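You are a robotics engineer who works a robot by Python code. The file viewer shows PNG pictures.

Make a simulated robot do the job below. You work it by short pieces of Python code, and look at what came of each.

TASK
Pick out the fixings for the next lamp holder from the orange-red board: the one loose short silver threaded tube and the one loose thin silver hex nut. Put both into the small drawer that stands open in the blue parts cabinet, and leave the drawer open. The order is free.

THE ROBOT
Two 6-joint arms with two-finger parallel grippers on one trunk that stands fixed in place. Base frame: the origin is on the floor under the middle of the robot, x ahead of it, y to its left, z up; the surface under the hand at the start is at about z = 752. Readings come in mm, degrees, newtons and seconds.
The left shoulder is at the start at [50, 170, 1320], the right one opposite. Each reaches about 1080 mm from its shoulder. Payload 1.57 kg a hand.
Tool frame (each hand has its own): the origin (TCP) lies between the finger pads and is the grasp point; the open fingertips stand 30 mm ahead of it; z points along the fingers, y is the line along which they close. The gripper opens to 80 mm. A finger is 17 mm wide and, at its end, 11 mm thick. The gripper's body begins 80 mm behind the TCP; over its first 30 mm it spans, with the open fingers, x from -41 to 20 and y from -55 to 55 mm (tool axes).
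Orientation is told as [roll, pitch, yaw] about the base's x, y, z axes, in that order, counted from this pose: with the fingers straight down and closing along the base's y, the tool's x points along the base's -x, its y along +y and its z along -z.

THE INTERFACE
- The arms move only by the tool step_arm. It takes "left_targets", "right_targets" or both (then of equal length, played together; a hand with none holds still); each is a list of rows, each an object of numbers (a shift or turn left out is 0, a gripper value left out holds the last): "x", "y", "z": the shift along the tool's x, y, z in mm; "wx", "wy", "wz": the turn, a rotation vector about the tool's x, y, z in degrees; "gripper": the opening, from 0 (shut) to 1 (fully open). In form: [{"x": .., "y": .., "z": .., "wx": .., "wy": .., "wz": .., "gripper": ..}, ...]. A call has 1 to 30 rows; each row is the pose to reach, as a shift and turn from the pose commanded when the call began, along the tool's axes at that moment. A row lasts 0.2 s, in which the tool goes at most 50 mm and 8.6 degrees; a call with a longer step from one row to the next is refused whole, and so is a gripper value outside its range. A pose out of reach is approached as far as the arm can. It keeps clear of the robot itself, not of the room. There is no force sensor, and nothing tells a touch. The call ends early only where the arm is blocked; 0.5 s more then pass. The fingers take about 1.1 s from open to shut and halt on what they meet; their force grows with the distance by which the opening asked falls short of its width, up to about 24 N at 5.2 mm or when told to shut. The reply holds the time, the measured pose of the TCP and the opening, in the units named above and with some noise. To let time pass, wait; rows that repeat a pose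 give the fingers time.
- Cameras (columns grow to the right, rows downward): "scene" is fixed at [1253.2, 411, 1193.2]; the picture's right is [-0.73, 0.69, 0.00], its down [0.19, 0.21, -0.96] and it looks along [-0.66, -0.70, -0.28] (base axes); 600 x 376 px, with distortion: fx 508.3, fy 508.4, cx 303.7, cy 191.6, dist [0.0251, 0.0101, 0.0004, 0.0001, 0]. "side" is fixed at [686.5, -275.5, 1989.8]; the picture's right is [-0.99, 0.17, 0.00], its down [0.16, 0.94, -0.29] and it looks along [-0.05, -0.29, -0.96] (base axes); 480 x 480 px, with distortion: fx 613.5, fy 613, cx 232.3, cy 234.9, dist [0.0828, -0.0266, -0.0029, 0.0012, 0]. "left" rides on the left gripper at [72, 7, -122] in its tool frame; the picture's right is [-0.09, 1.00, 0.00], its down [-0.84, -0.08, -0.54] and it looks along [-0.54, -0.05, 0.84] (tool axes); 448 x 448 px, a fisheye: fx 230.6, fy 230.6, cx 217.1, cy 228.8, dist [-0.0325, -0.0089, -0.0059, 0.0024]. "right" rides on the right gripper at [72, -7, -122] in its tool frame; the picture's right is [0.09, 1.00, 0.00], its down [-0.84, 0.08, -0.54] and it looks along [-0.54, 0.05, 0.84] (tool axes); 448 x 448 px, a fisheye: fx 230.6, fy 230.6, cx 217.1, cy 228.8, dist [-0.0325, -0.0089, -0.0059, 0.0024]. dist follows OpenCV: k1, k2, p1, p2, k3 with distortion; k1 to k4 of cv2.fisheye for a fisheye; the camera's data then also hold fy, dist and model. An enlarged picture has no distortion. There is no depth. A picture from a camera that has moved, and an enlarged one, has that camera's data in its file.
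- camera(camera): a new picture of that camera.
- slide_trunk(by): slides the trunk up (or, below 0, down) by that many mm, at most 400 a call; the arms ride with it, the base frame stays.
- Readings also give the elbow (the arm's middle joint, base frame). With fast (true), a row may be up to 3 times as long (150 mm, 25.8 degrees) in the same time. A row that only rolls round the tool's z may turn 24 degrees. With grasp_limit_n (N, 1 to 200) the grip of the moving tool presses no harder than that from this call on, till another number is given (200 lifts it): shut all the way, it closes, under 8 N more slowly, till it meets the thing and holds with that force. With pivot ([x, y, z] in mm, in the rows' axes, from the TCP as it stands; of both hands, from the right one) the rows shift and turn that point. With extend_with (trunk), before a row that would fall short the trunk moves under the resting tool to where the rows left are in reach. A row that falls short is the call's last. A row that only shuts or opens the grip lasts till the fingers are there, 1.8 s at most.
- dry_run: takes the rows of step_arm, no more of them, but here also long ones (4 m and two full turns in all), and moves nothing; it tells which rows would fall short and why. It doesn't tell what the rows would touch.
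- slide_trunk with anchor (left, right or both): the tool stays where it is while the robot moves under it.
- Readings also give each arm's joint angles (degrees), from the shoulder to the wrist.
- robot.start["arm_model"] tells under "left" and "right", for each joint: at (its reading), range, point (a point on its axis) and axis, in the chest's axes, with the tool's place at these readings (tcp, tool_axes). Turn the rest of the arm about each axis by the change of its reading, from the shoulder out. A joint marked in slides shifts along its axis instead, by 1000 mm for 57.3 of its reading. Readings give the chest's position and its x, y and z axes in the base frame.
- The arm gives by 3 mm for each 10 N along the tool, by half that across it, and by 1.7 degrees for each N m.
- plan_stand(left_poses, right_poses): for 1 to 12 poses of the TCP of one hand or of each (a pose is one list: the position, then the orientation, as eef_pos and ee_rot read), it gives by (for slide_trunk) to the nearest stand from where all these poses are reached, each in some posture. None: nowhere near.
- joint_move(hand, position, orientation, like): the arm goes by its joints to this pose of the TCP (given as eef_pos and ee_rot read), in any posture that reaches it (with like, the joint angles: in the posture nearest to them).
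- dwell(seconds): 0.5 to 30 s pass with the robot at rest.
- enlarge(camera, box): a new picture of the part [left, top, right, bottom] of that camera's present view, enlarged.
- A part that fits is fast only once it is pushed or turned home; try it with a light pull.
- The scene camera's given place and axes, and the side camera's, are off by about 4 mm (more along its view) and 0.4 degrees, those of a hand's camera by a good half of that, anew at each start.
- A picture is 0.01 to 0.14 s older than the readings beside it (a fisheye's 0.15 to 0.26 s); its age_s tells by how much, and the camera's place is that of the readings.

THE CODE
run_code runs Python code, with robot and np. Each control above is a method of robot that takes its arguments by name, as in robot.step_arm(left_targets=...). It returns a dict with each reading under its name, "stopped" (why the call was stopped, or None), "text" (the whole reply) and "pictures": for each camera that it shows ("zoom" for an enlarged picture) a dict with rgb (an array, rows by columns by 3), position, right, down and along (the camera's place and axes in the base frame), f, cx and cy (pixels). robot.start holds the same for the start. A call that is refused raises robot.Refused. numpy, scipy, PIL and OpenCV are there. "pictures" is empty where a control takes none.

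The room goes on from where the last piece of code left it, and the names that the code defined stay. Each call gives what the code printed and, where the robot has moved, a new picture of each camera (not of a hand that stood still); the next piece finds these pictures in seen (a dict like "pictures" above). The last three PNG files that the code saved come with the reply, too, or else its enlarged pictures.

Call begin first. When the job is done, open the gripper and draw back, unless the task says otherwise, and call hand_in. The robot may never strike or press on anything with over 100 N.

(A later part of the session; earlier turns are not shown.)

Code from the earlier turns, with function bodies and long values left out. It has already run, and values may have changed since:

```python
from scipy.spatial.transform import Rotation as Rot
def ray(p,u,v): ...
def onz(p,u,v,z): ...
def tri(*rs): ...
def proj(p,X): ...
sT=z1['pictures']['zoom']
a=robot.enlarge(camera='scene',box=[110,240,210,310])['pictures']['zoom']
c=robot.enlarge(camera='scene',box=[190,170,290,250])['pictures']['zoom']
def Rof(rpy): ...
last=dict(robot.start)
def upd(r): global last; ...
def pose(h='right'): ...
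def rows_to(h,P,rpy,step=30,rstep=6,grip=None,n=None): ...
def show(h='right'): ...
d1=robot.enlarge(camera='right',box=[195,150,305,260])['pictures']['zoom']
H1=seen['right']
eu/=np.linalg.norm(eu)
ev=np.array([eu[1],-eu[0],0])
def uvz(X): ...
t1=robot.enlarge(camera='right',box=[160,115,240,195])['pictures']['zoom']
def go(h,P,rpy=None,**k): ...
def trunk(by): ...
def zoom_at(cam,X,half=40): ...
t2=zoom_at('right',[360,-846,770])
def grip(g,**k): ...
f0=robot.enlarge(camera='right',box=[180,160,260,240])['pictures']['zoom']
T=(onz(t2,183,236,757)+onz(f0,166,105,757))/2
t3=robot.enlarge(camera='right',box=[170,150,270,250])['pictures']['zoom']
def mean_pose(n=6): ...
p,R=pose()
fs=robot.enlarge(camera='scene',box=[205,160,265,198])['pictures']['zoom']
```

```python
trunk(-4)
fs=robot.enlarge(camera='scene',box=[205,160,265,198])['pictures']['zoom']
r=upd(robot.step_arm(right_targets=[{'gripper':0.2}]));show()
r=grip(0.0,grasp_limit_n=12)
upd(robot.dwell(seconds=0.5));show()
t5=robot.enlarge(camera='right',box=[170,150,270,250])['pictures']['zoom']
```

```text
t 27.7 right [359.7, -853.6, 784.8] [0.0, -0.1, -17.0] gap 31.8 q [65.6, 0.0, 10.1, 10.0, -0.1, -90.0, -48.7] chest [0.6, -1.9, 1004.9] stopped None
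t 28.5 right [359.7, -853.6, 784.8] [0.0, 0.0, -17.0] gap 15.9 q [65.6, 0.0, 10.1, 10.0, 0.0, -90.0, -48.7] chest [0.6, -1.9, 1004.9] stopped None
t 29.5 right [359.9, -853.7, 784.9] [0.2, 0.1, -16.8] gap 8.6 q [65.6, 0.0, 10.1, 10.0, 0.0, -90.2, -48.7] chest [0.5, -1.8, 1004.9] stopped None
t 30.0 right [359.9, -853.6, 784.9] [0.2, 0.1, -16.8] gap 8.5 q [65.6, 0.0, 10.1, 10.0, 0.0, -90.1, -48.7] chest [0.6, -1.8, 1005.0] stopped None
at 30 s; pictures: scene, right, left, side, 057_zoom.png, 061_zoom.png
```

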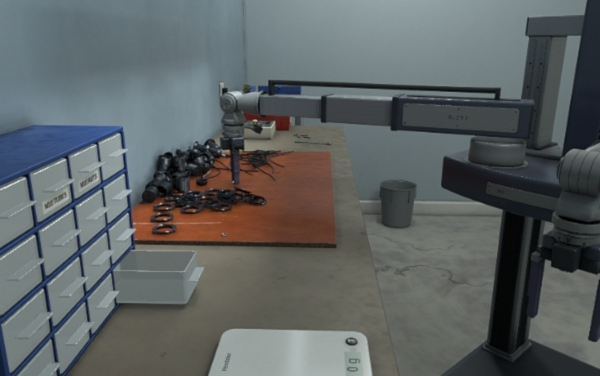

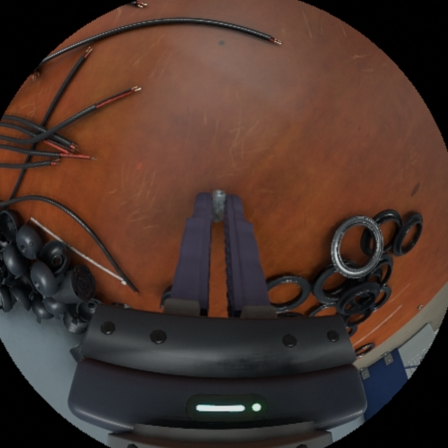

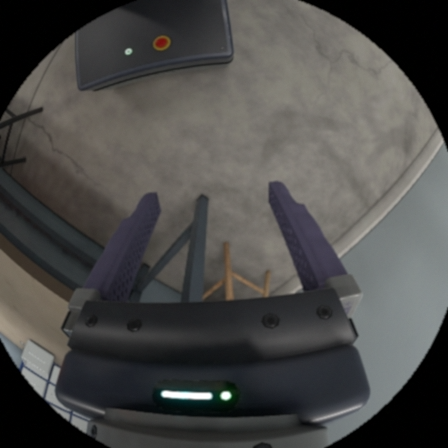

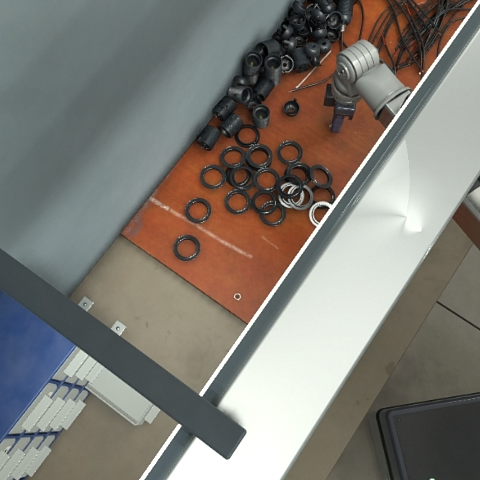

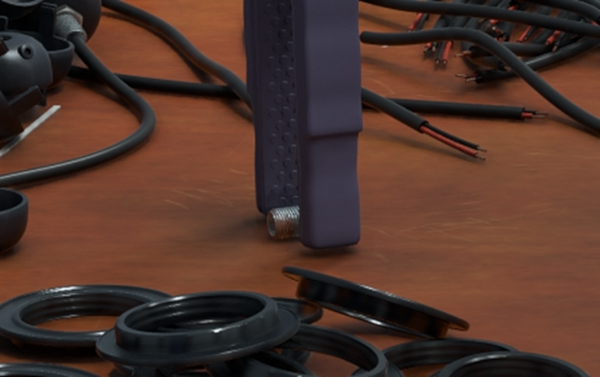

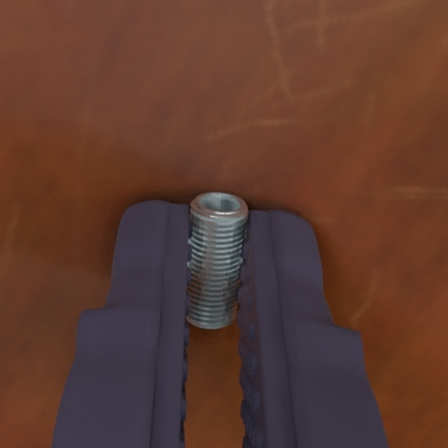

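```python
trunk(25)
fs=robot.enlarge(camera='scene',box=[205,155,265,193])['pictures']['zoom']
if last['right_finger_gap']>6:
    trunk(110)
t6=robot.enlarge(camera='right',box=[170,150,270,250])['pictures']['zoom']
```

```text
t 31.1 right [359.7, -854.6, 808.3] [0.2, 0.1, -16.8] gap 8.5 q [65.6, 0.0, 10.1, 10.0, 0.0, -90.1, -48.7] chest [-0.0, -1.6, 1028.1] stopped None
t 33.0 right [358.6, -853.4, 918.9] [0.2, 0.1, -16.8] gap 8.5 q [65.6, 0.0, 10.1, 10.0, 0.0, -90.1, -48.7] chest [-0.8, -1.4, 1139.3] stopped None
at 33 s; pictures: scene, right, left, side, 064_zoom.png, 066_zoom.png
```

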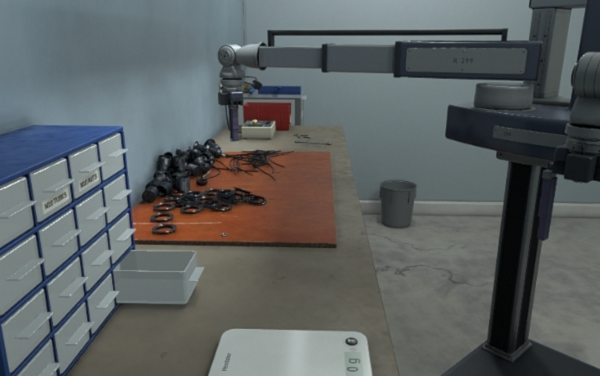

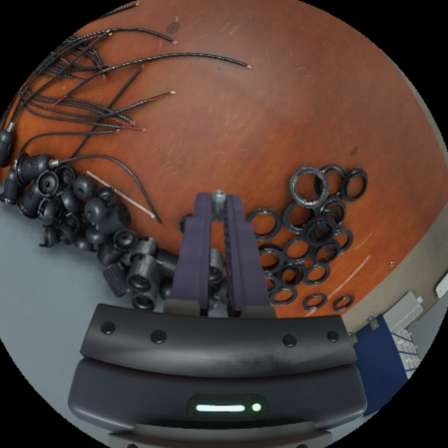

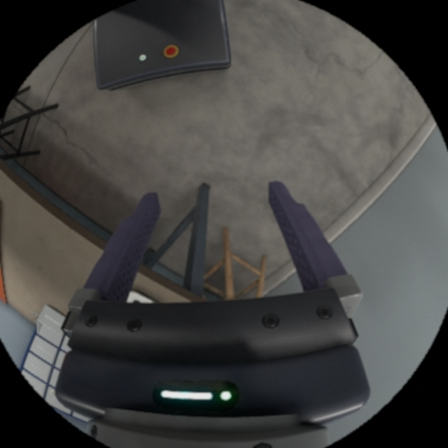

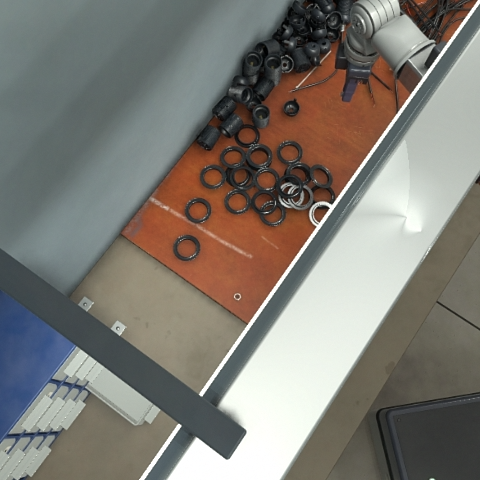

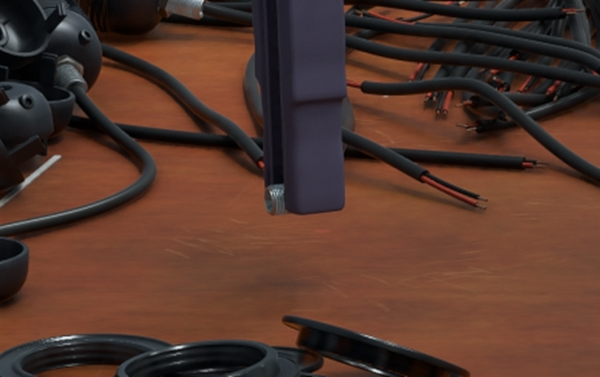

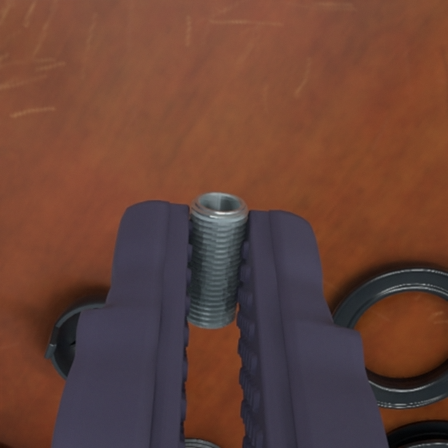

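```python
def P_uv(u,v,z): return u*eu+v*ev+np.array([0,0,z])
z=last['right_eef_pos'][2]
go('right',P_uv(-790,30,z),[0,0,-35],step=20)
go('right',P_uv(-780,300,z),[0,0,-45.6],step=20)
e1=robot.enlarge(camera='right',box=[200,150,350,300])['pictures']['zoom']
go('right',P_uv(-780,425,z),[0,0,-45.6],step=15)
e2=robot.enlarge(camera='right',box=[90,150,240,300])['pictures']['zoom']
```

```text
t 37.9 right [564.0, -559.2, 918.8] [-0.3, 0.0, -33.9] gap 8.1 q [37.0, 0.0, 7.0, 6.9, -0.3, -90.0, -3.1] chest [0.8, -0.8, 1140.3] stopped None
["right hand out of reach, approached as far as the arm can: row 19 (row 19: the arm can't take that pose from this posture; short by 20.0 mm and 1.0 degrees)"]
t 39.4 right [622.7, -494.6, 918.8] [-0.3, 0.1, -37.5] gap 8.1 q [29.5, 0.0, 7.5, 7.4, -0.3, -90.2, 8.1] chest [0.9, -0.8, 1140.3] stopped None
["right hand out of reach, approached as far as the arm can: row 5 (row 5: the arm can't take that pose from this posture; short by 10.0 mm and 0.0 degrees)"]
t 44.2 right [852.3, -258.5, 919.4] [-0.1, -0.2, -45.7] gap 8.2 q [6.3, 0.0, 11.7, 11.6, -0.1, -89.9, 39.3] chest [0.8, 0.0, 1139.6] stopped None
at 44 s; pictures: scene, right, side, 070_zoom.png, 072_zoom.png
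```

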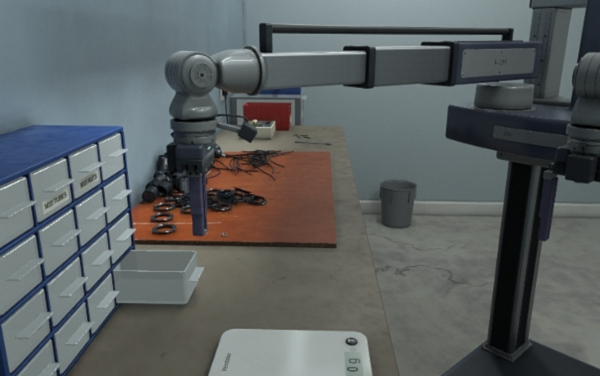

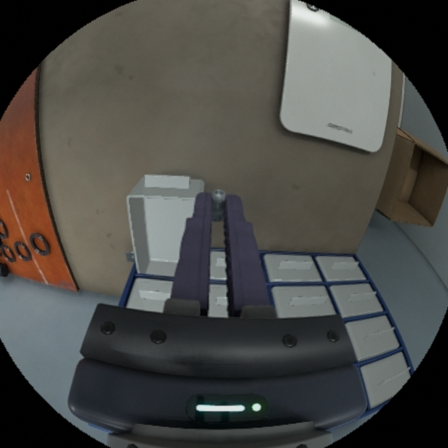

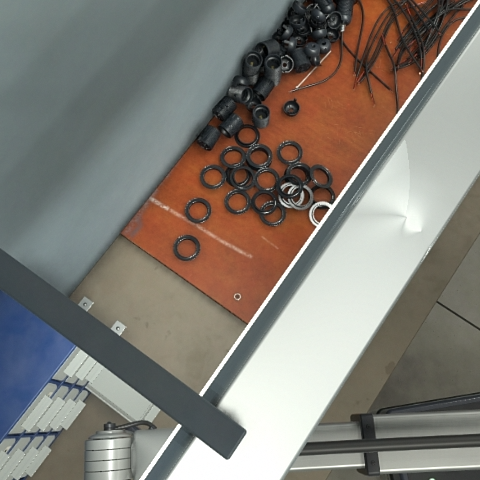

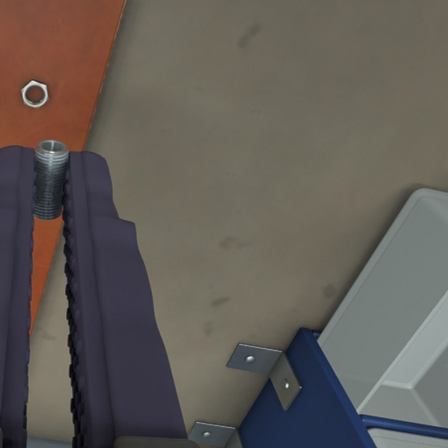

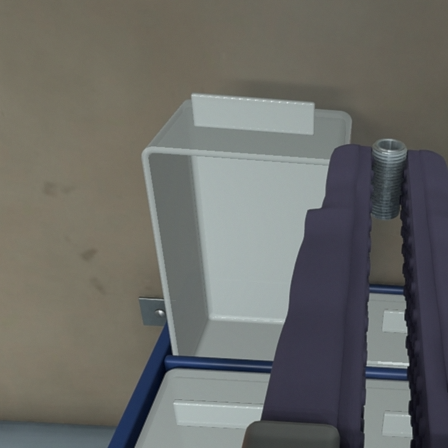

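```python
fs1=robot.enlarge(camera='scene',box=[110,190,260,310])['pictures']['zoom']; fs1pose=pose()
go('right',P_uv(-780,310,919.4),[0,0,-45.6],step=15)
e3=robot.enlarge(camera='right',box=[200,150,350,300])['pictures']['zoom']
```

```text
t 46.3 right [764.5, -342.1, 918.5] [0.1, -0.1, -45.7] gap 8.1 q [13.5, 0.0, 9.6, 9.5, 0.0, -89.8, 32.1] chest [0.6, -0.3, 1139.6] stopped None
at 46 s; pictures: scene, right, side, 074_zoom.png, 076_zoom.png
```

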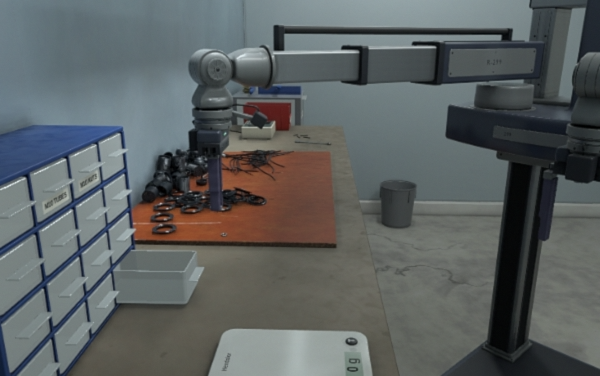

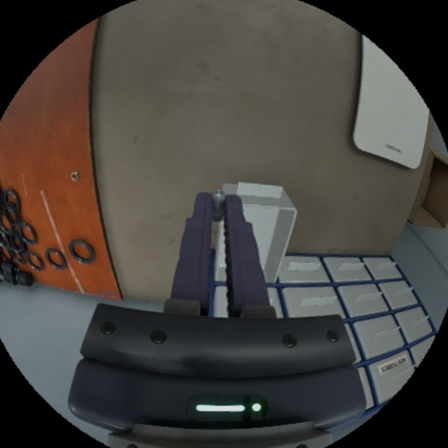

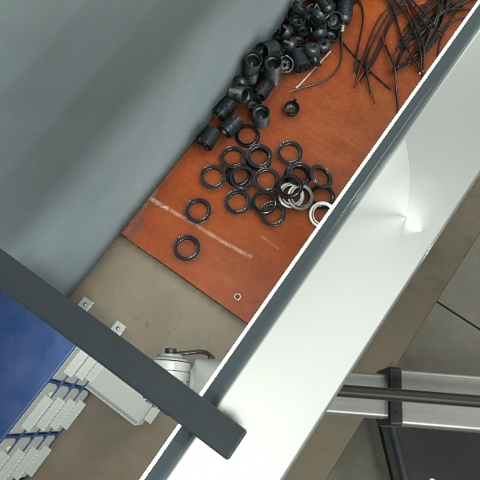

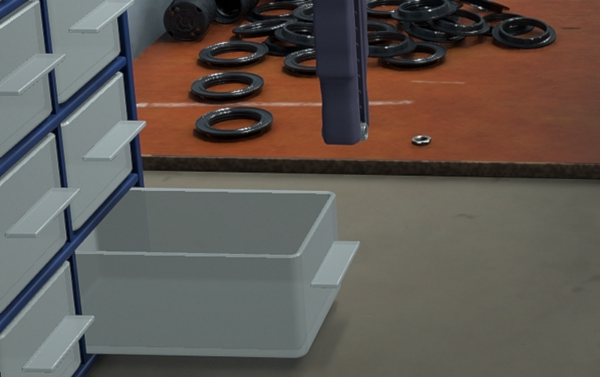

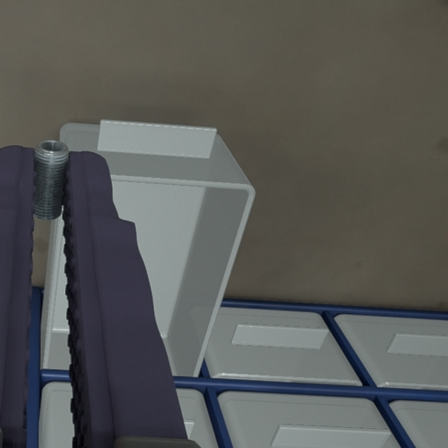

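```python
def T3(name,*rs):
    X,e=tri(*rs);print(name,X,uvz(X),e);return X
T3('handle L',ray(e2,192,94),ray(e3,100,120),ray(d1,168,57))
T3('handle R',ray(e2,314,102),ray(e3,217,128),ray(d1,277,67))
T3('rim L',ray(e2,145,150),ray(d1,135,103))
T3('rim R',ray(e3,253,188),ray(d1,309,120))
T3('rim L scene',ray(e2,145,150),ray(a,492,62))
T3('bottom R',ray(e2,349,114),ray(d1,284,82))
T3('bottom L',ray(e3,63,126),ray(d1,132,70))
T3('floor back R',ray(e3,164,340),ray(d1,236,307))
T3('floor back L',ray(e2,209,319),ray(d1,117,297))
T3('handle2 L',ray(e2,175,402),ray(d1,144,336))
T3('handle nb L',ray(e2,384,310),ray(e3,238,324))
T3('bracket',ray(e1,250,358),ray(e2,160,313),ray(d1,51,295))
T3('nut',ray(e1,35,94),ray(seen['right'],74.5,176.5),ray(H1,125,154))
p,R=fs1pose
print(proj(fs1,[p+R@np.array([x,y,30]) for x in(-8,8) for y in (15,)]))
```

```text
handle L [ 805.85 -339.37  775.19] [-806.49  337.85  775.19] [0.34, 1.99, 1.89]
handle R [ 846.16 -298.3   775.02] [-805.38  395.39  775.02] [0.06, 1.48, 1.43]
rim L [ 807.18 -361.3   802.99] [-823.08  323.45  802.99] [0.99, 0.99]
rim R [ 868.51 -300.22  803.45] [-822.39  410.01  803.45] [1.71, 1.71]
rim L scene [ 807.   -347.14  826.66] [-812.84  333.23  826.66] [0.38, 0.38]
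bottom R [ 868.85 -299.14  741.61] [-821.86  411.    741.61] [0.86, 0.86]
bottom L [ 800.5  -358.29  765.94] [-816.25  320.79  765.94] [1.74, 1.74]
floor back R [ 959.97 -401.19  763.11] [-958.53  404.63  763.11] [3.29, 3.29]
floor back L [ 908.11 -451.54  762.89] [-958.18  332.35  762.89] [0.42, 0.42]
handle2 L [ 892.99 -424.17  853.21] [-928.05  340.72  853.21] [1.26, 1.26]
handle nb L [ 966.65 -356.96  773.63] [-931.62  440.36  773.63] [0.5, 0.5]
bracket [ 891.14 -491.32  740.71] [-974.7   292.38  740.71] [0.76, 0.7, 0.54]
nut [ 639.8  -513.17  758.01] [-814.35   97.6   758.01] [1.05, 0.93, 0.6]
[[320.54 163.98]
 [352.11 164.58]]
at 46 s; pictures: none, as the robot has not moved
```

```python
def tcp_for_tip(tip,rpy): return np.array(tip)-Rof(rpy)@np.array([0,0,30.])
def tip_now():
    p,R=pose(); return p+R@np.array([0,0,30.])
lean=[0,-10,-45.6]
go('right',P_uv(-800,366,last['right_eef_pos'][2]-3),lean,step=10,rstep=2)
P=tcp_for_tip(P_uv(-878,366,0),lean);P[2]=last['right_eef_pos'][2]
go('right',P,lean,step=10)
print(uvz(tip_now()))
trunk(830-tip_now()[2])
print(uvz(tip_now()))
g1=robot.enlarge(camera='scene',box=[60,80,300,320])['pictures']['zoom']
g2=robot.enlarge(camera='right',box=[130,120,310,300])['pictures']['zoom']
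```

```text
t 47.4 right [789.6, -329.8, 920.4] [0.1, -4.2, -45.6] gap 8.1 q [11.6, 0.0, 9.8, 9.8, -2.2, -86.5, 34.1] chest [0.5, -0.3, 1139.6] stopped None
["right hand out of reach, approached as far as the arm can: row 4 (row 4: the arm can't take that pose from this posture; short by 10.0 mm and 1.0 degrees)"]
t 50.0 right [871.3, -367.3, 922.7] [0.3, -10.0, -45.7] gap 8.1 q [12.1, 0.0, 11.8, 11.8, -5.4, -81.5, 33.9] chest [0.6, -0.3, 1139.6] stopped None
[-877.46  365.18  893.16]
t 51.3 right [872.9, -366.3, 860.4] [0.4, -10.0, -45.7] gap 8.1 q [12.1, 0.0, 11.9, 11.8, -5.4, -81.5, 33.8] chest [0.3, 0.3, 1076.7] stopped None
[-877.87  367.08  830.86]
at 51 s; pictures: scene, right, left, side, 081_zoom.png, 082_zoom.png
```

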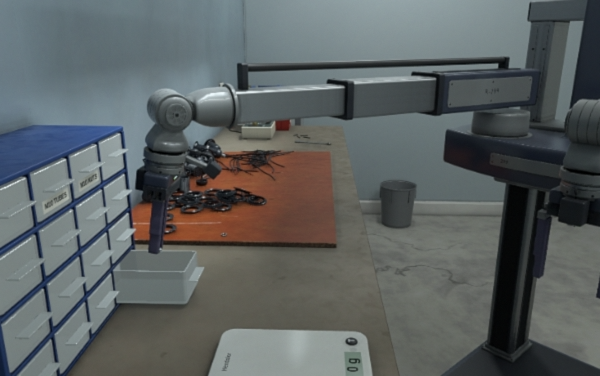

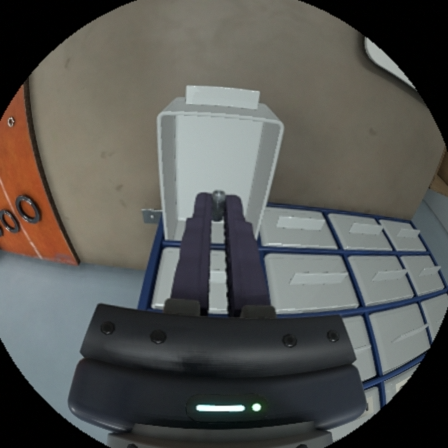

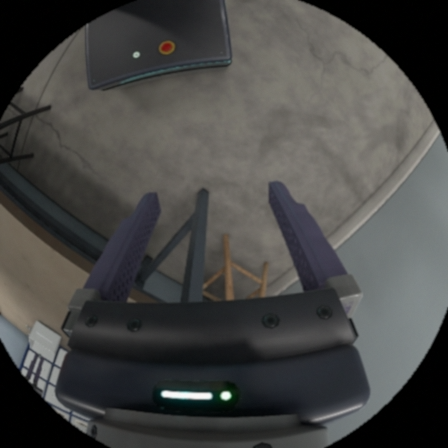

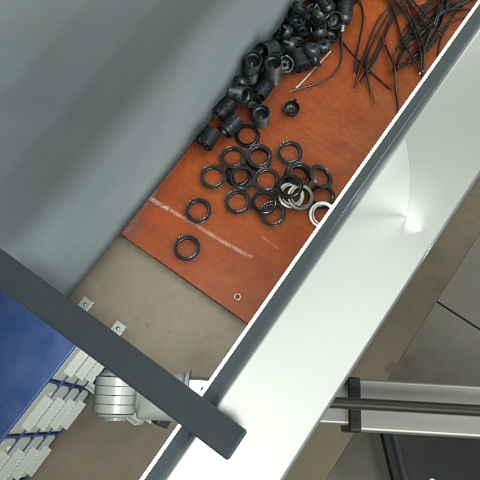

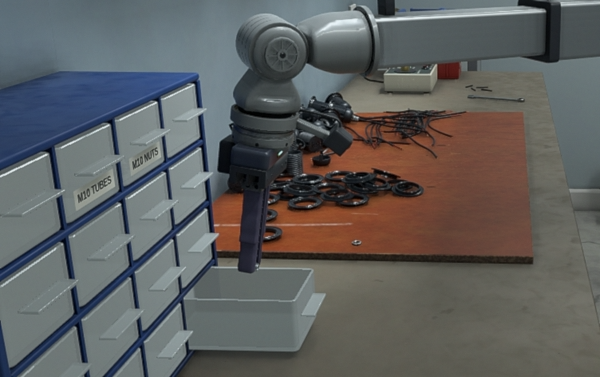

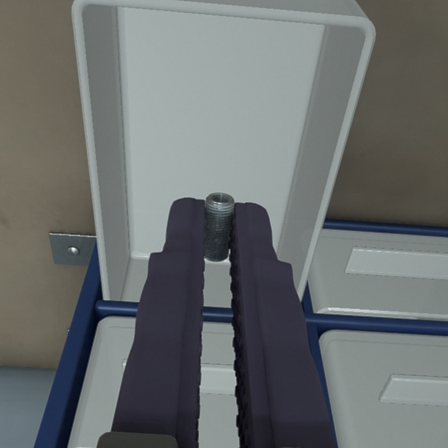

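```python
T3('rim R',ray(e3,253,188),ray(g2,371,27))
T3('floor back L',ray(e2,209,319),ray(g2,130,258))
T3('bracket',ray(e1,250,358),ray(e2,160,313),ray(g2,73,250))
T3('handle nb L',ray(e2,384,310),ray(e3,238,324),ray(g2,351,246))
print(proj(g1,[tip_now()+Rof(lean)@np.array([0,15,0])]))
trunk(-55)
print(uvz(tip_now()))
g3=robot.enlarge(camera='scene',box=[100,190,230,320])['pictures']['zoom']
g4=robot.enlarge(camera='right',box=[130,120,310,300])['pictures']['zoom']
```

```text
rim R [ 867.15 -301.68  805.34] [-822.49  408.01  805.34] [0.18, 0.18]
floor back L [ 927.18 -492.37  716.59] [-1000.68   317.38   716.59] [0.81, 0.81]
bracket [ 889.32 -491.43  743.08] [-973.51  291.    743.08] [1.37, 2.43, 2.96]
handle nb L [ 967.47 -357.89  772.3 ] [-932.86  440.3   772.3 ] [0.62, 0.84, 0.92]
[[243.55 281.98]]
t 52.4 right [872.3, -368.1, 804.4] [0.3, -10.0, -45.7] gap 8.1 q [12.1, 0.0, 11.9, 11.8, -5.4, -81.5, 33.8] chest [0.6, -0.1, 1021.5] stopped None
[-878.73  365.33  774.86]
at 52 s; pictures: scene, right, left, side, 085_zoom.png, 086_zoom.png
```

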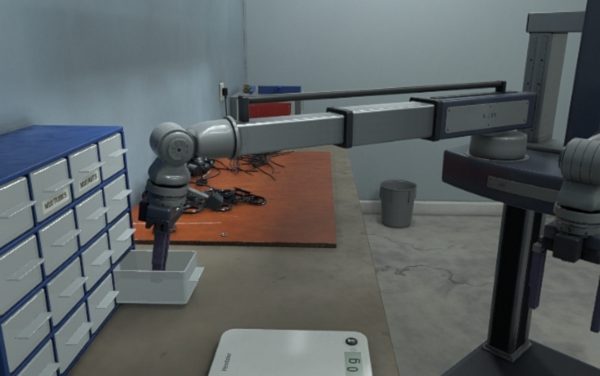

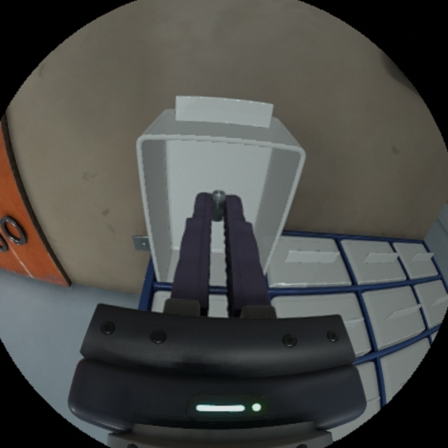

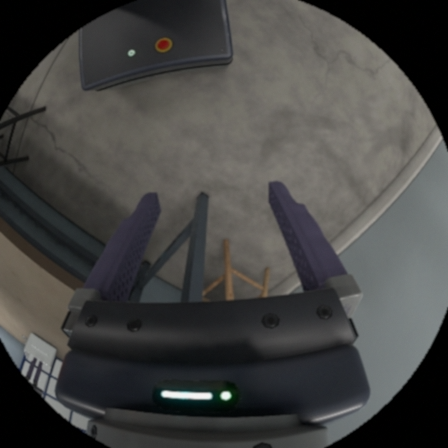

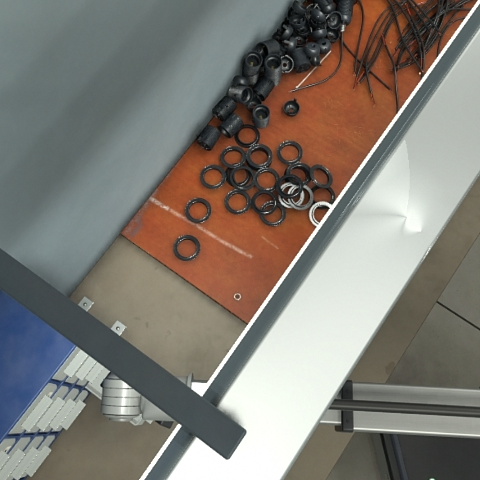

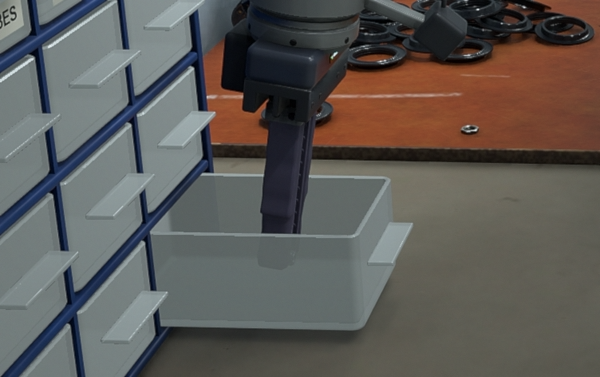

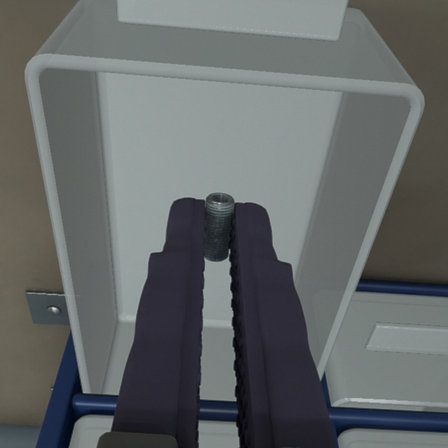

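```python
trunk(-16)
print(uvz(tip_now()))
g3=robot.enlarge(camera='scene',box=[115,245,205,310])['pictures']['zoom']
g4=robot.enlarge(camera='right',box=[160,140,280,260])['pictures']['zoom']
```

```text
t 53.1 right [873.1, -366.4, 786.9] [0.3, -10.0, -45.7] gap 8.1 q [12.1, 0.0, 11.8, 11.8, -5.4, -81.5, 33.9] chest [1.3, -1.0, 1005.5] stopped None
[-878.08  367.1   757.36]
at 53 s; pictures: scene, right, left, side, 089_zoom.png, 090_zoom.png
```

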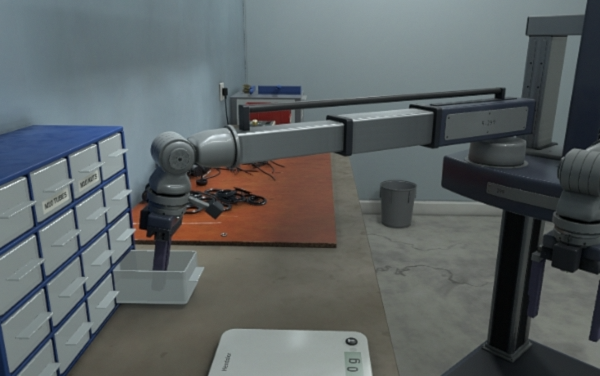

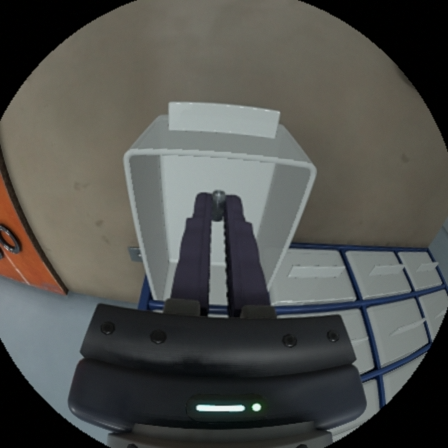

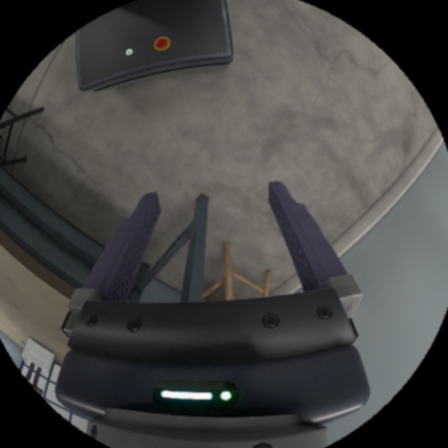

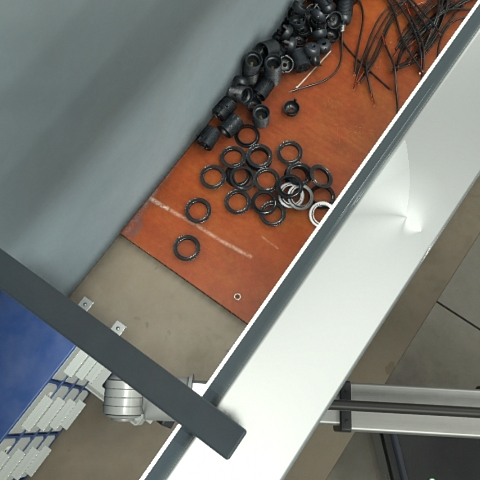

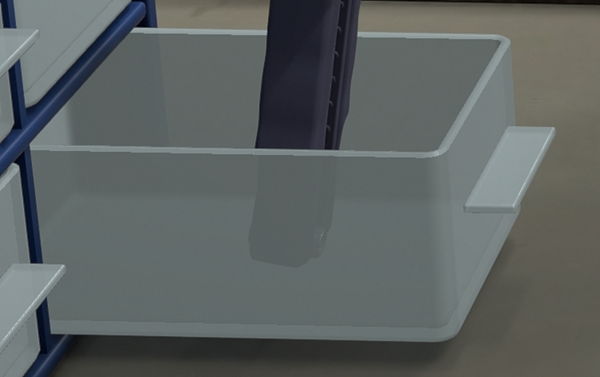

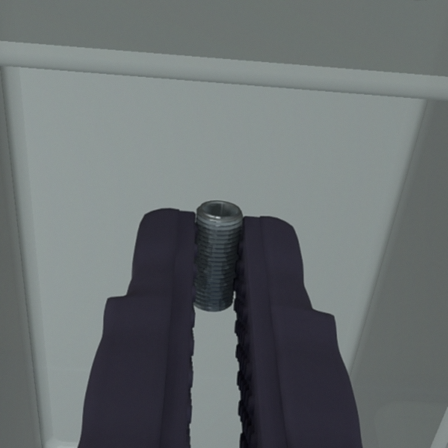

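```python
trunk(-3)
print(uvz(tip_now()))
r=upd(robot.step_arm(right_targets=[{'gripper':0.17},{'gripper':0.28}]));show()
upd(robot.dwell(seconds=1.0))
g4=robot.enlarge(camera='right',box=[160,140,280,260])['pictures']['zoom']
trunk(90)
g5=robot.enlarge(camera='right',box=[150,90,290,230])['pictures']['zoom']
```

```text
t 53.8 right [873.2, -366.7, 785.8] [0.4, -10.1, -45.7] gap 8.2 q [12.1, 0.0, 11.8, 11.8, -5.4, -81.4, 33.9] chest [0.0, -0.2, 1002.9] stopped None
[-878.41  367.01  756.27]
t 55.0 right [871.8, -367.8, 785.3] [0.3, -10.0, -45.7] gap 22.6 q [12.1, 0.0, 11.8, 11.8, -5.3, -81.5, 33.8] chest [0.5, -0.4, 1002.9] stopped None
t 57.6 right [872.7, -366.4, 874.3] [0.3, -10.0, -45.7] gap 22.6 q [12.1, 0.0, 11.9, 11.8, -5.3, -81.5, 33.8] chest [1.6, -0.4, 1092.8] stopped None
at 58 s; pictures: scene, right, left, side, 095_zoom.png, 097_zoom.png
```

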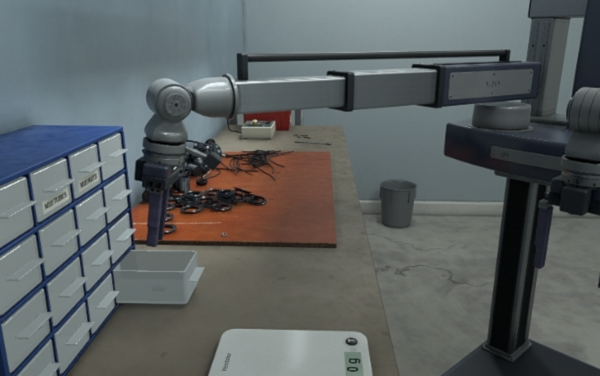

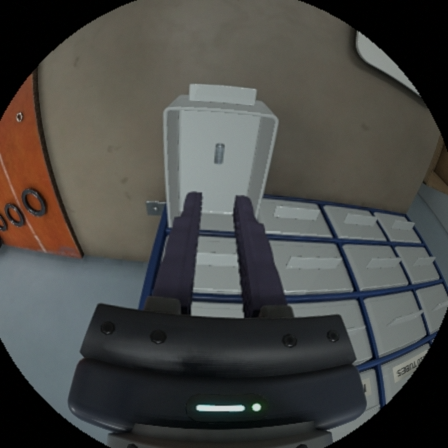

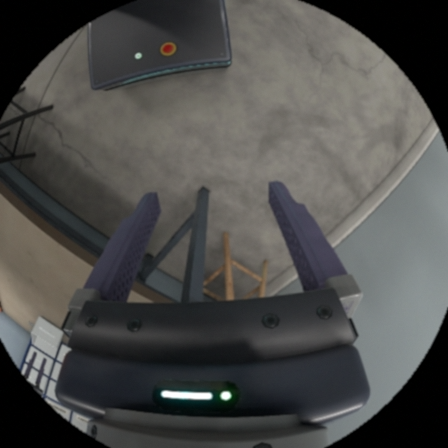

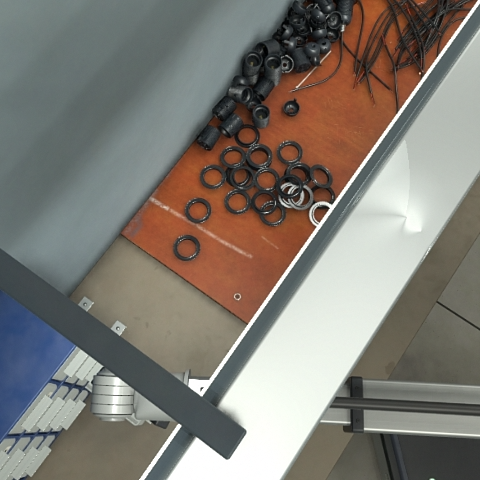

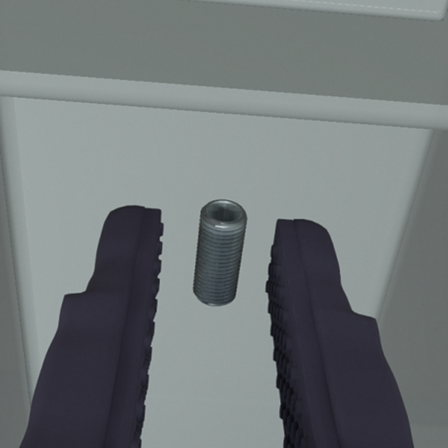

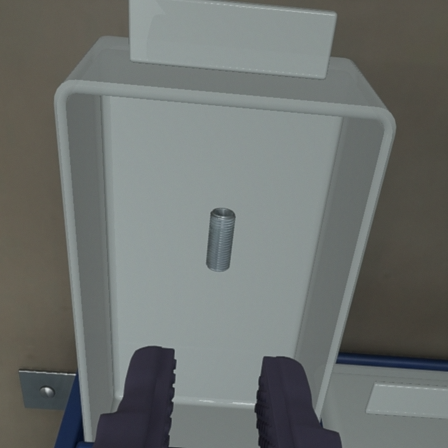

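```python
WL=np.array([0,0,220.])
def go_level(xy,rpy,step=15,rstep=3,grip=None,tip=False,**kw):
    # keeps the wrist's height; xy is the TCP's (or tip's) goal
    p,R=pose(); R1=Rof(rpy)
    w0=p-R@WL
    w1=np.array([xy[0],xy[1],0.])-R1@(WL+([0,0,30] if tip else 0)); w1[2]=w0[2]
    w=Rot.from_matrix(R.T@R1).as_rotvec(degrees=True)
    n=int(max(1,np.ceil(np.linalg.norm(w1-w0)/step),np.ceil(np.linalg.norm(w)/rstep)))
    rows=[]
    for i in range(1,n+1):
        s=i/n; Ri=R@Rot.from_rotvec(w*s,degrees=True).as_matrix()
        d=R.T@(w0+(w1-w0)*s+Ri@WL-p)
        r=dict(x=d[0],y=d[1],z=d[2],wx=w[0]*s,wy=w[1]*s,wz=w[2]*s); r={k:float(v) for k,v in r.items()}
        if grip is not None: r['gripper']=grip
        rows.append(r)
    r=upd(robot.step_arm(right_targets=rows,**kw));show()
    ex=[l for l in r['text'].split('\n') if not l.startswith(('t:','left','right_','right joints','trunk travel','chest'))]
    if ex: print(ex)
    return r
go_level(P_uv(-790,340,0),[0,0,-45.6],grip=0.4)
go_level([640,-513],[0,0,-22])
n1=zoom_at('right',[640,-513,754])
```

```text
t 59.0 right [796.9, -328.5, 871.6] [0.0, -0.2, -45.5] gap 32.5 q [11.8, 0.0, 10.4, 10.3, -0.2, -89.9, 33.7] chest [1.5, -0.4, 1092.8] stopped None
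t 62.7 right [639.0, -512.6, 872.3] [0.1, 0.3, -22.1] gap 32.5 q [30.1, 0.0, 8.1, 8.0, 0.0, -90.3, -8.1] chest [1.2, -0.7, 1092.8] stopped None
at 63 s; pictures: scene, right, side, 102_zoom.png
```

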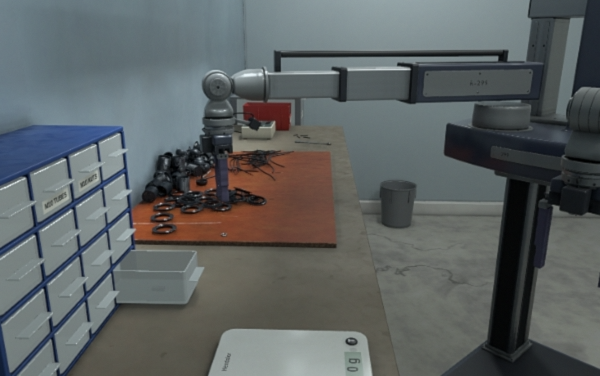

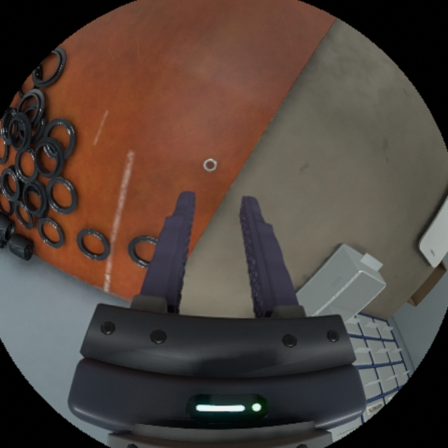

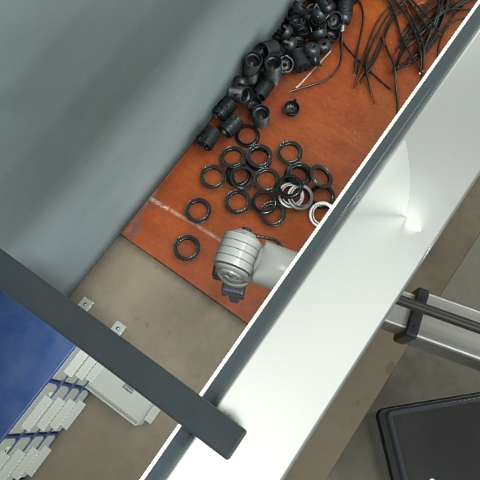

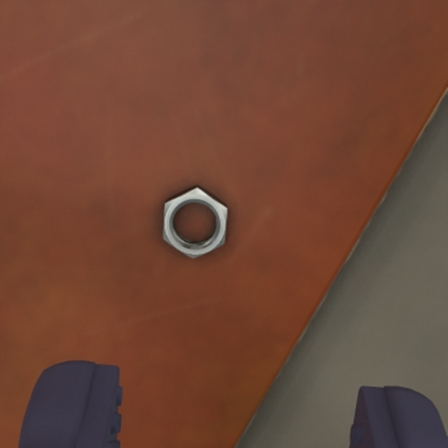

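```python
V=np.array([onz(n1,*uv,755) for uv in [(197,186),(227,206),(225,239),(194,256),(164,236),(165,203)]])
N=V.mean(0);print(N,np.linalg.norm(V-N,axis=1),np.degrees(np.arctan2((V-N)[:,1],(V-N)[:,0]))%60)
p,R=pose()
Ng=N+R@np.array([2,-1,0]);print(Ng)
go_level(Ng,[0,0,-22],step=3)
trunk(-78)
n2=robot.enlarge(camera='right',box=[175,155,260,240])['pictures']['zoom']
fs=robot.enlarge(camera='scene',box=[194,210,254,248])['pictures']['zoom']
print(proj(n2,N))
```

```text
[ 634.37 -517.66  755.  ] [7.18 7.24 7.13 7.3  7.23 7.19] [39.61 38.84 42.02 40.1  38.26 41.81]
[ 632.14 -517.83  755.01]
t 63.7 right [630.5, -516.7, 872.9] [-0.2, -0.1, -21.7] gap 32.5 q [30.8, 0.0, 7.9, 7.9, -0.1, -89.9, -9.0] chest [1.2, -0.7, 1092.8] stopped None
t 65.1 right [631.5, -517.1, 794.5] [-0.2, -0.1, -21.7] gap 32.5 q [30.8, 0.0, 7.9, 7.9, -0.2, -89.8, -9.1] chest [-0.2, -0.1, 1013.5] stopped None
[[214.23 235.35]]
at 65 s; pictures: scene, right, left, side, 106_zoom.png, 107_zoom.png
```

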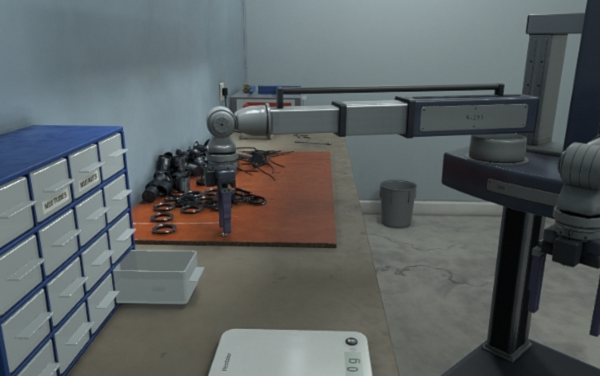

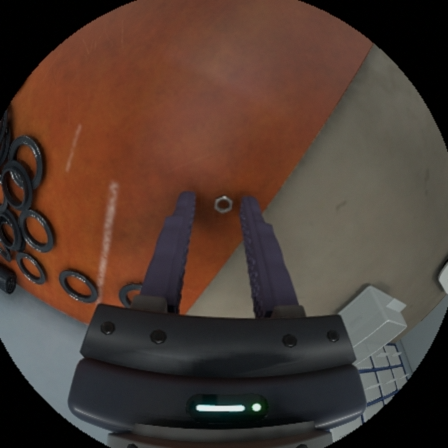

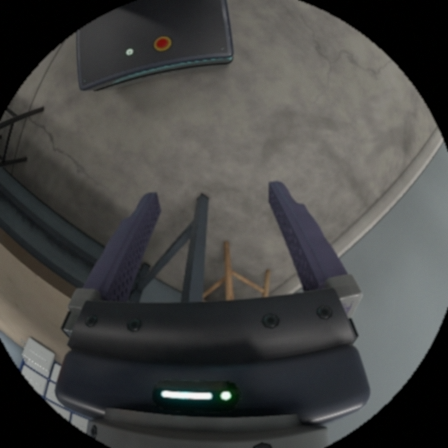

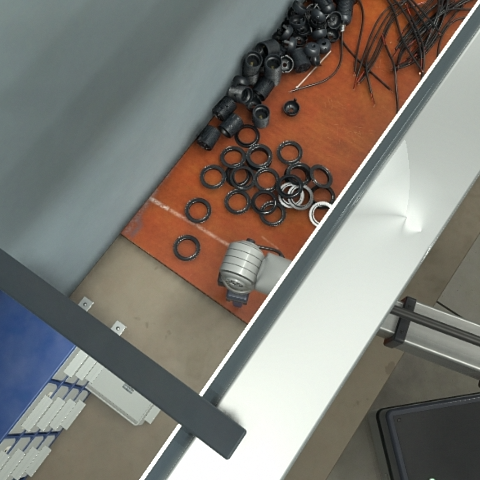

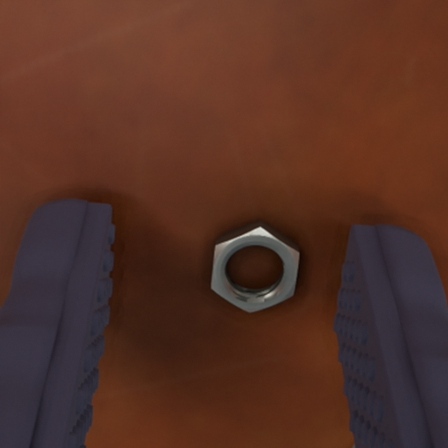

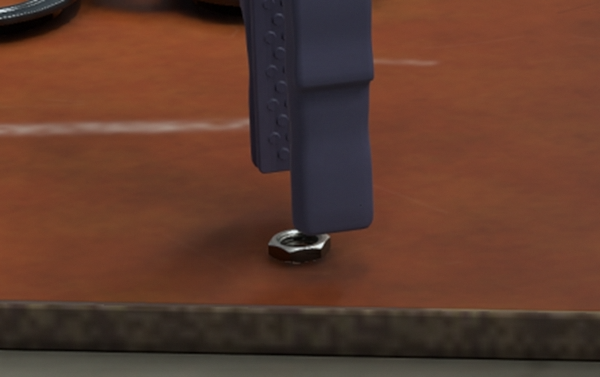

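```python
V=np.array([onz(n2,*uv,755) for uv in [(260,226),(300,252),(293,293),(250,312),(211,287),(216,246)]])
N2=V.mean(0);print(N2,np.linalg.norm(V-N2,axis=1),np.degrees(np.arctan2((V-N2)[:,1],(V-N2)[:,0]))%60)
upd(robot.dwell(seconds=1));show()
n3=robot.enlarge(camera='right',box=[175,155,260,240])['pictures']['zoom']
print(proj(n3,N2))
p,R=pose();print('rel',R.T@(N2-p))
print(tri(ray(n1,195,221),ray(n2,255,269)))
```

```text
[ 641.78 -513.23  755.  ] [7.48 7.56 7.31 7.54 7.51 7.31] [38.74 37.73 39.78 38.57 37.48 39.75]
t 66.1 right [631.5, -517.3, 794.4] [-0.2, -0.1, -21.7] gap 32.5 q [30.8, 0.0, 7.9, 7.9, -0.2, -89.8, -9.1] chest [-0.1, -0.1, 1013.5] stopped None
[[255.36 269.43]]
rel [-7.97  7.72 39.39]
(array([ 624.82, -511.58,  789.17]), [2.25, 2.25])
at 66 s; pictures: scene, side, 110_zoom.png
```

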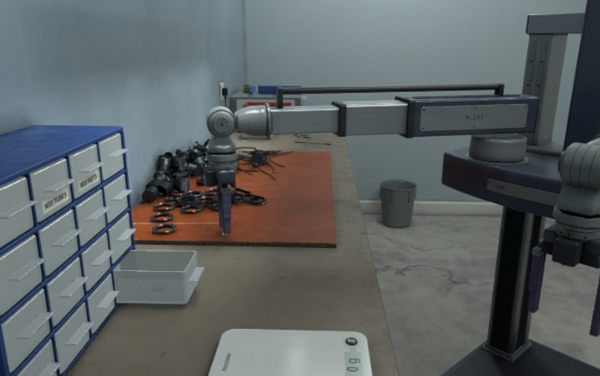

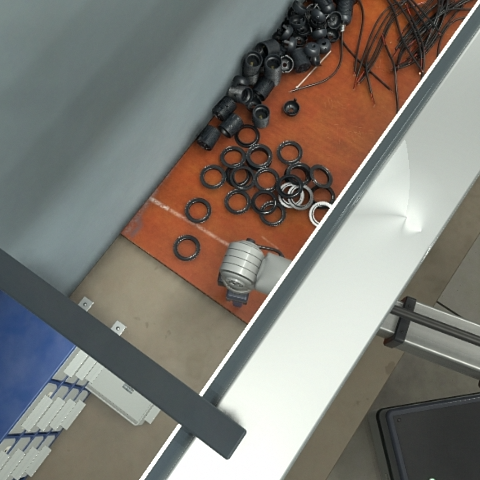

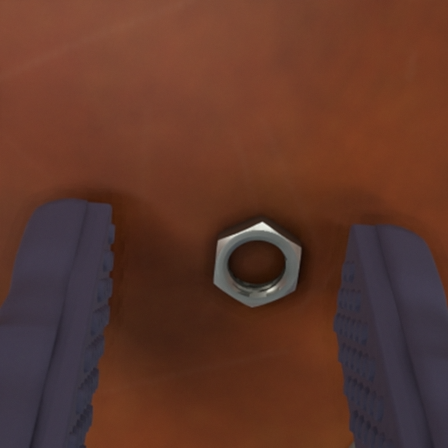

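```python
def in_tool(pic,u,v,zt):
    p,R=pose(); o,d=ray(pic,u,v); o=R.T@(o-p); d=R.T@d
    return o+d*(zt-o[2])/d[2]
print('fingers',in_tool(n3,112,204,30),in_tool(n3,352,225,30))
print('nut',in_tool(n3,257.5,264,39.4))
Nrel=in_tool(n3,257.5,264,39.4)
fm=(in_tool(n3,112,204,30)+in_tool(n3,352,225,30))/2
dx=Nrel[0]+(8.0-fm[0]);dy=Nrel[1]-fm[1];print(dx,dy)
rows=[dict(x=float(dx*s),y=float(dy*s),gripper=0.3) for s in (0.33,0.66,1)]
upd(robot.step_arm(right_targets=rows));show()
upd(robot.dwell(seconds=0.7));show()
n4=robot.enlarge(camera='right',box=[175,155,260,240])['pictures']['zoom']
fs=robot.enlarge(camera='scene',box=[194,210,254,248])['pictures']['zoom']
```

```text
fingers [  5.11 -14.44  30.  ] [ 5.07 19.95 30.  ]
nut [-7.02  7.94 39.4 ]
-4.114368572385679 5.17854541621087
t 67.1 right [637.2, -513.5, 795.2] [-0.1, 0.0, -21.7] gap 24.5 q [30.3, 0.0, 8.0, 8.0, -0.1, -89.9, -8.7] chest [-0.1, -0.1, 1013.5] stopped None
t 67.8 right [637.0, -513.6, 795.2] [-0.1, -0.1, -21.7] gap 24.5 q [30.4, 0.0, 8.0, 8.0, -0.1, -89.9, -8.7] chest [-0.1, -0.1, 1013.5] stopped None
at 68 s; pictures: scene, right, side, 114_zoom.png, 115_zoom.png
```

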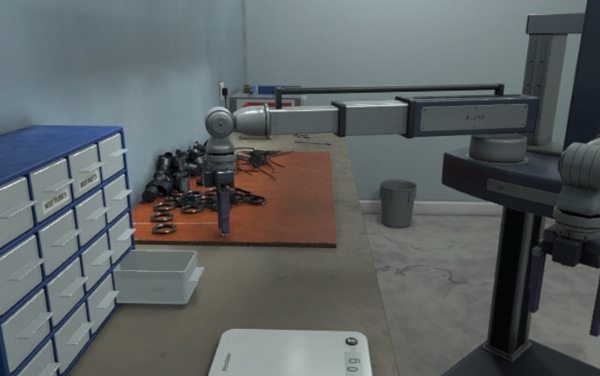

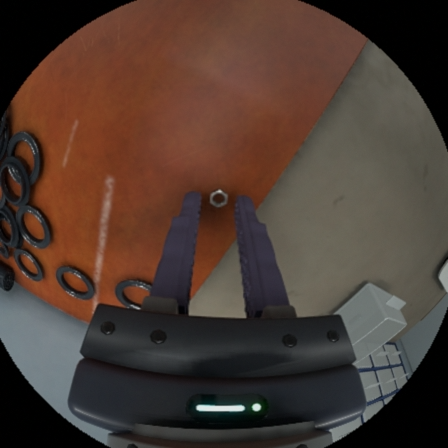

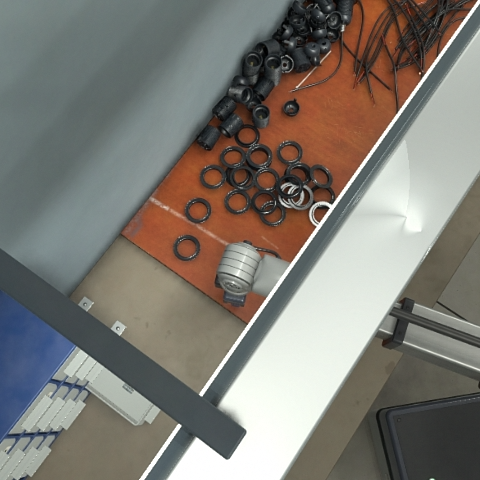

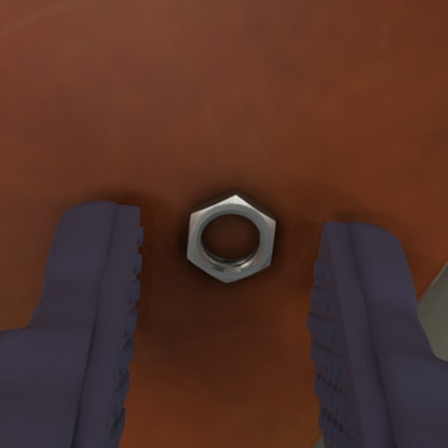

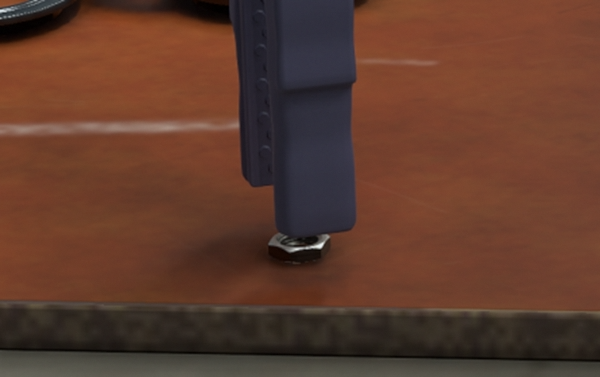

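```python
trunk(-10)
upd(robot.dwell(seconds=0.7));show()
n5=robot.enlarge(camera='right',box=[175,155,260,240])['pictures']['zoom']
fs=robot.enlarge(camera='scene',box=[194,210,254,248])['pictures']['zoom']
```

```text
t 68.6 right [636.5, -513.1, 783.7] [-0.1, -0.1, -21.7] gap 24.5 q [30.3, 0.0, 8.0, 8.0, -0.1, -89.9, -8.6] chest [-0.8, -0.1, 1003.5] stopped None
t 69.3 right [636.6, -513.0, 783.8] [-0.1, -0.1, -21.7] gap 24.5 q [30.3, 0.0, 8.0, 8.0, -0.1, -89.9, -8.6] chest [-0.8, -0.1, 1003.5] stopped None
at 69 s; pictures: scene, right, left, side, 119_zoom.png, 120_zoom.png
```

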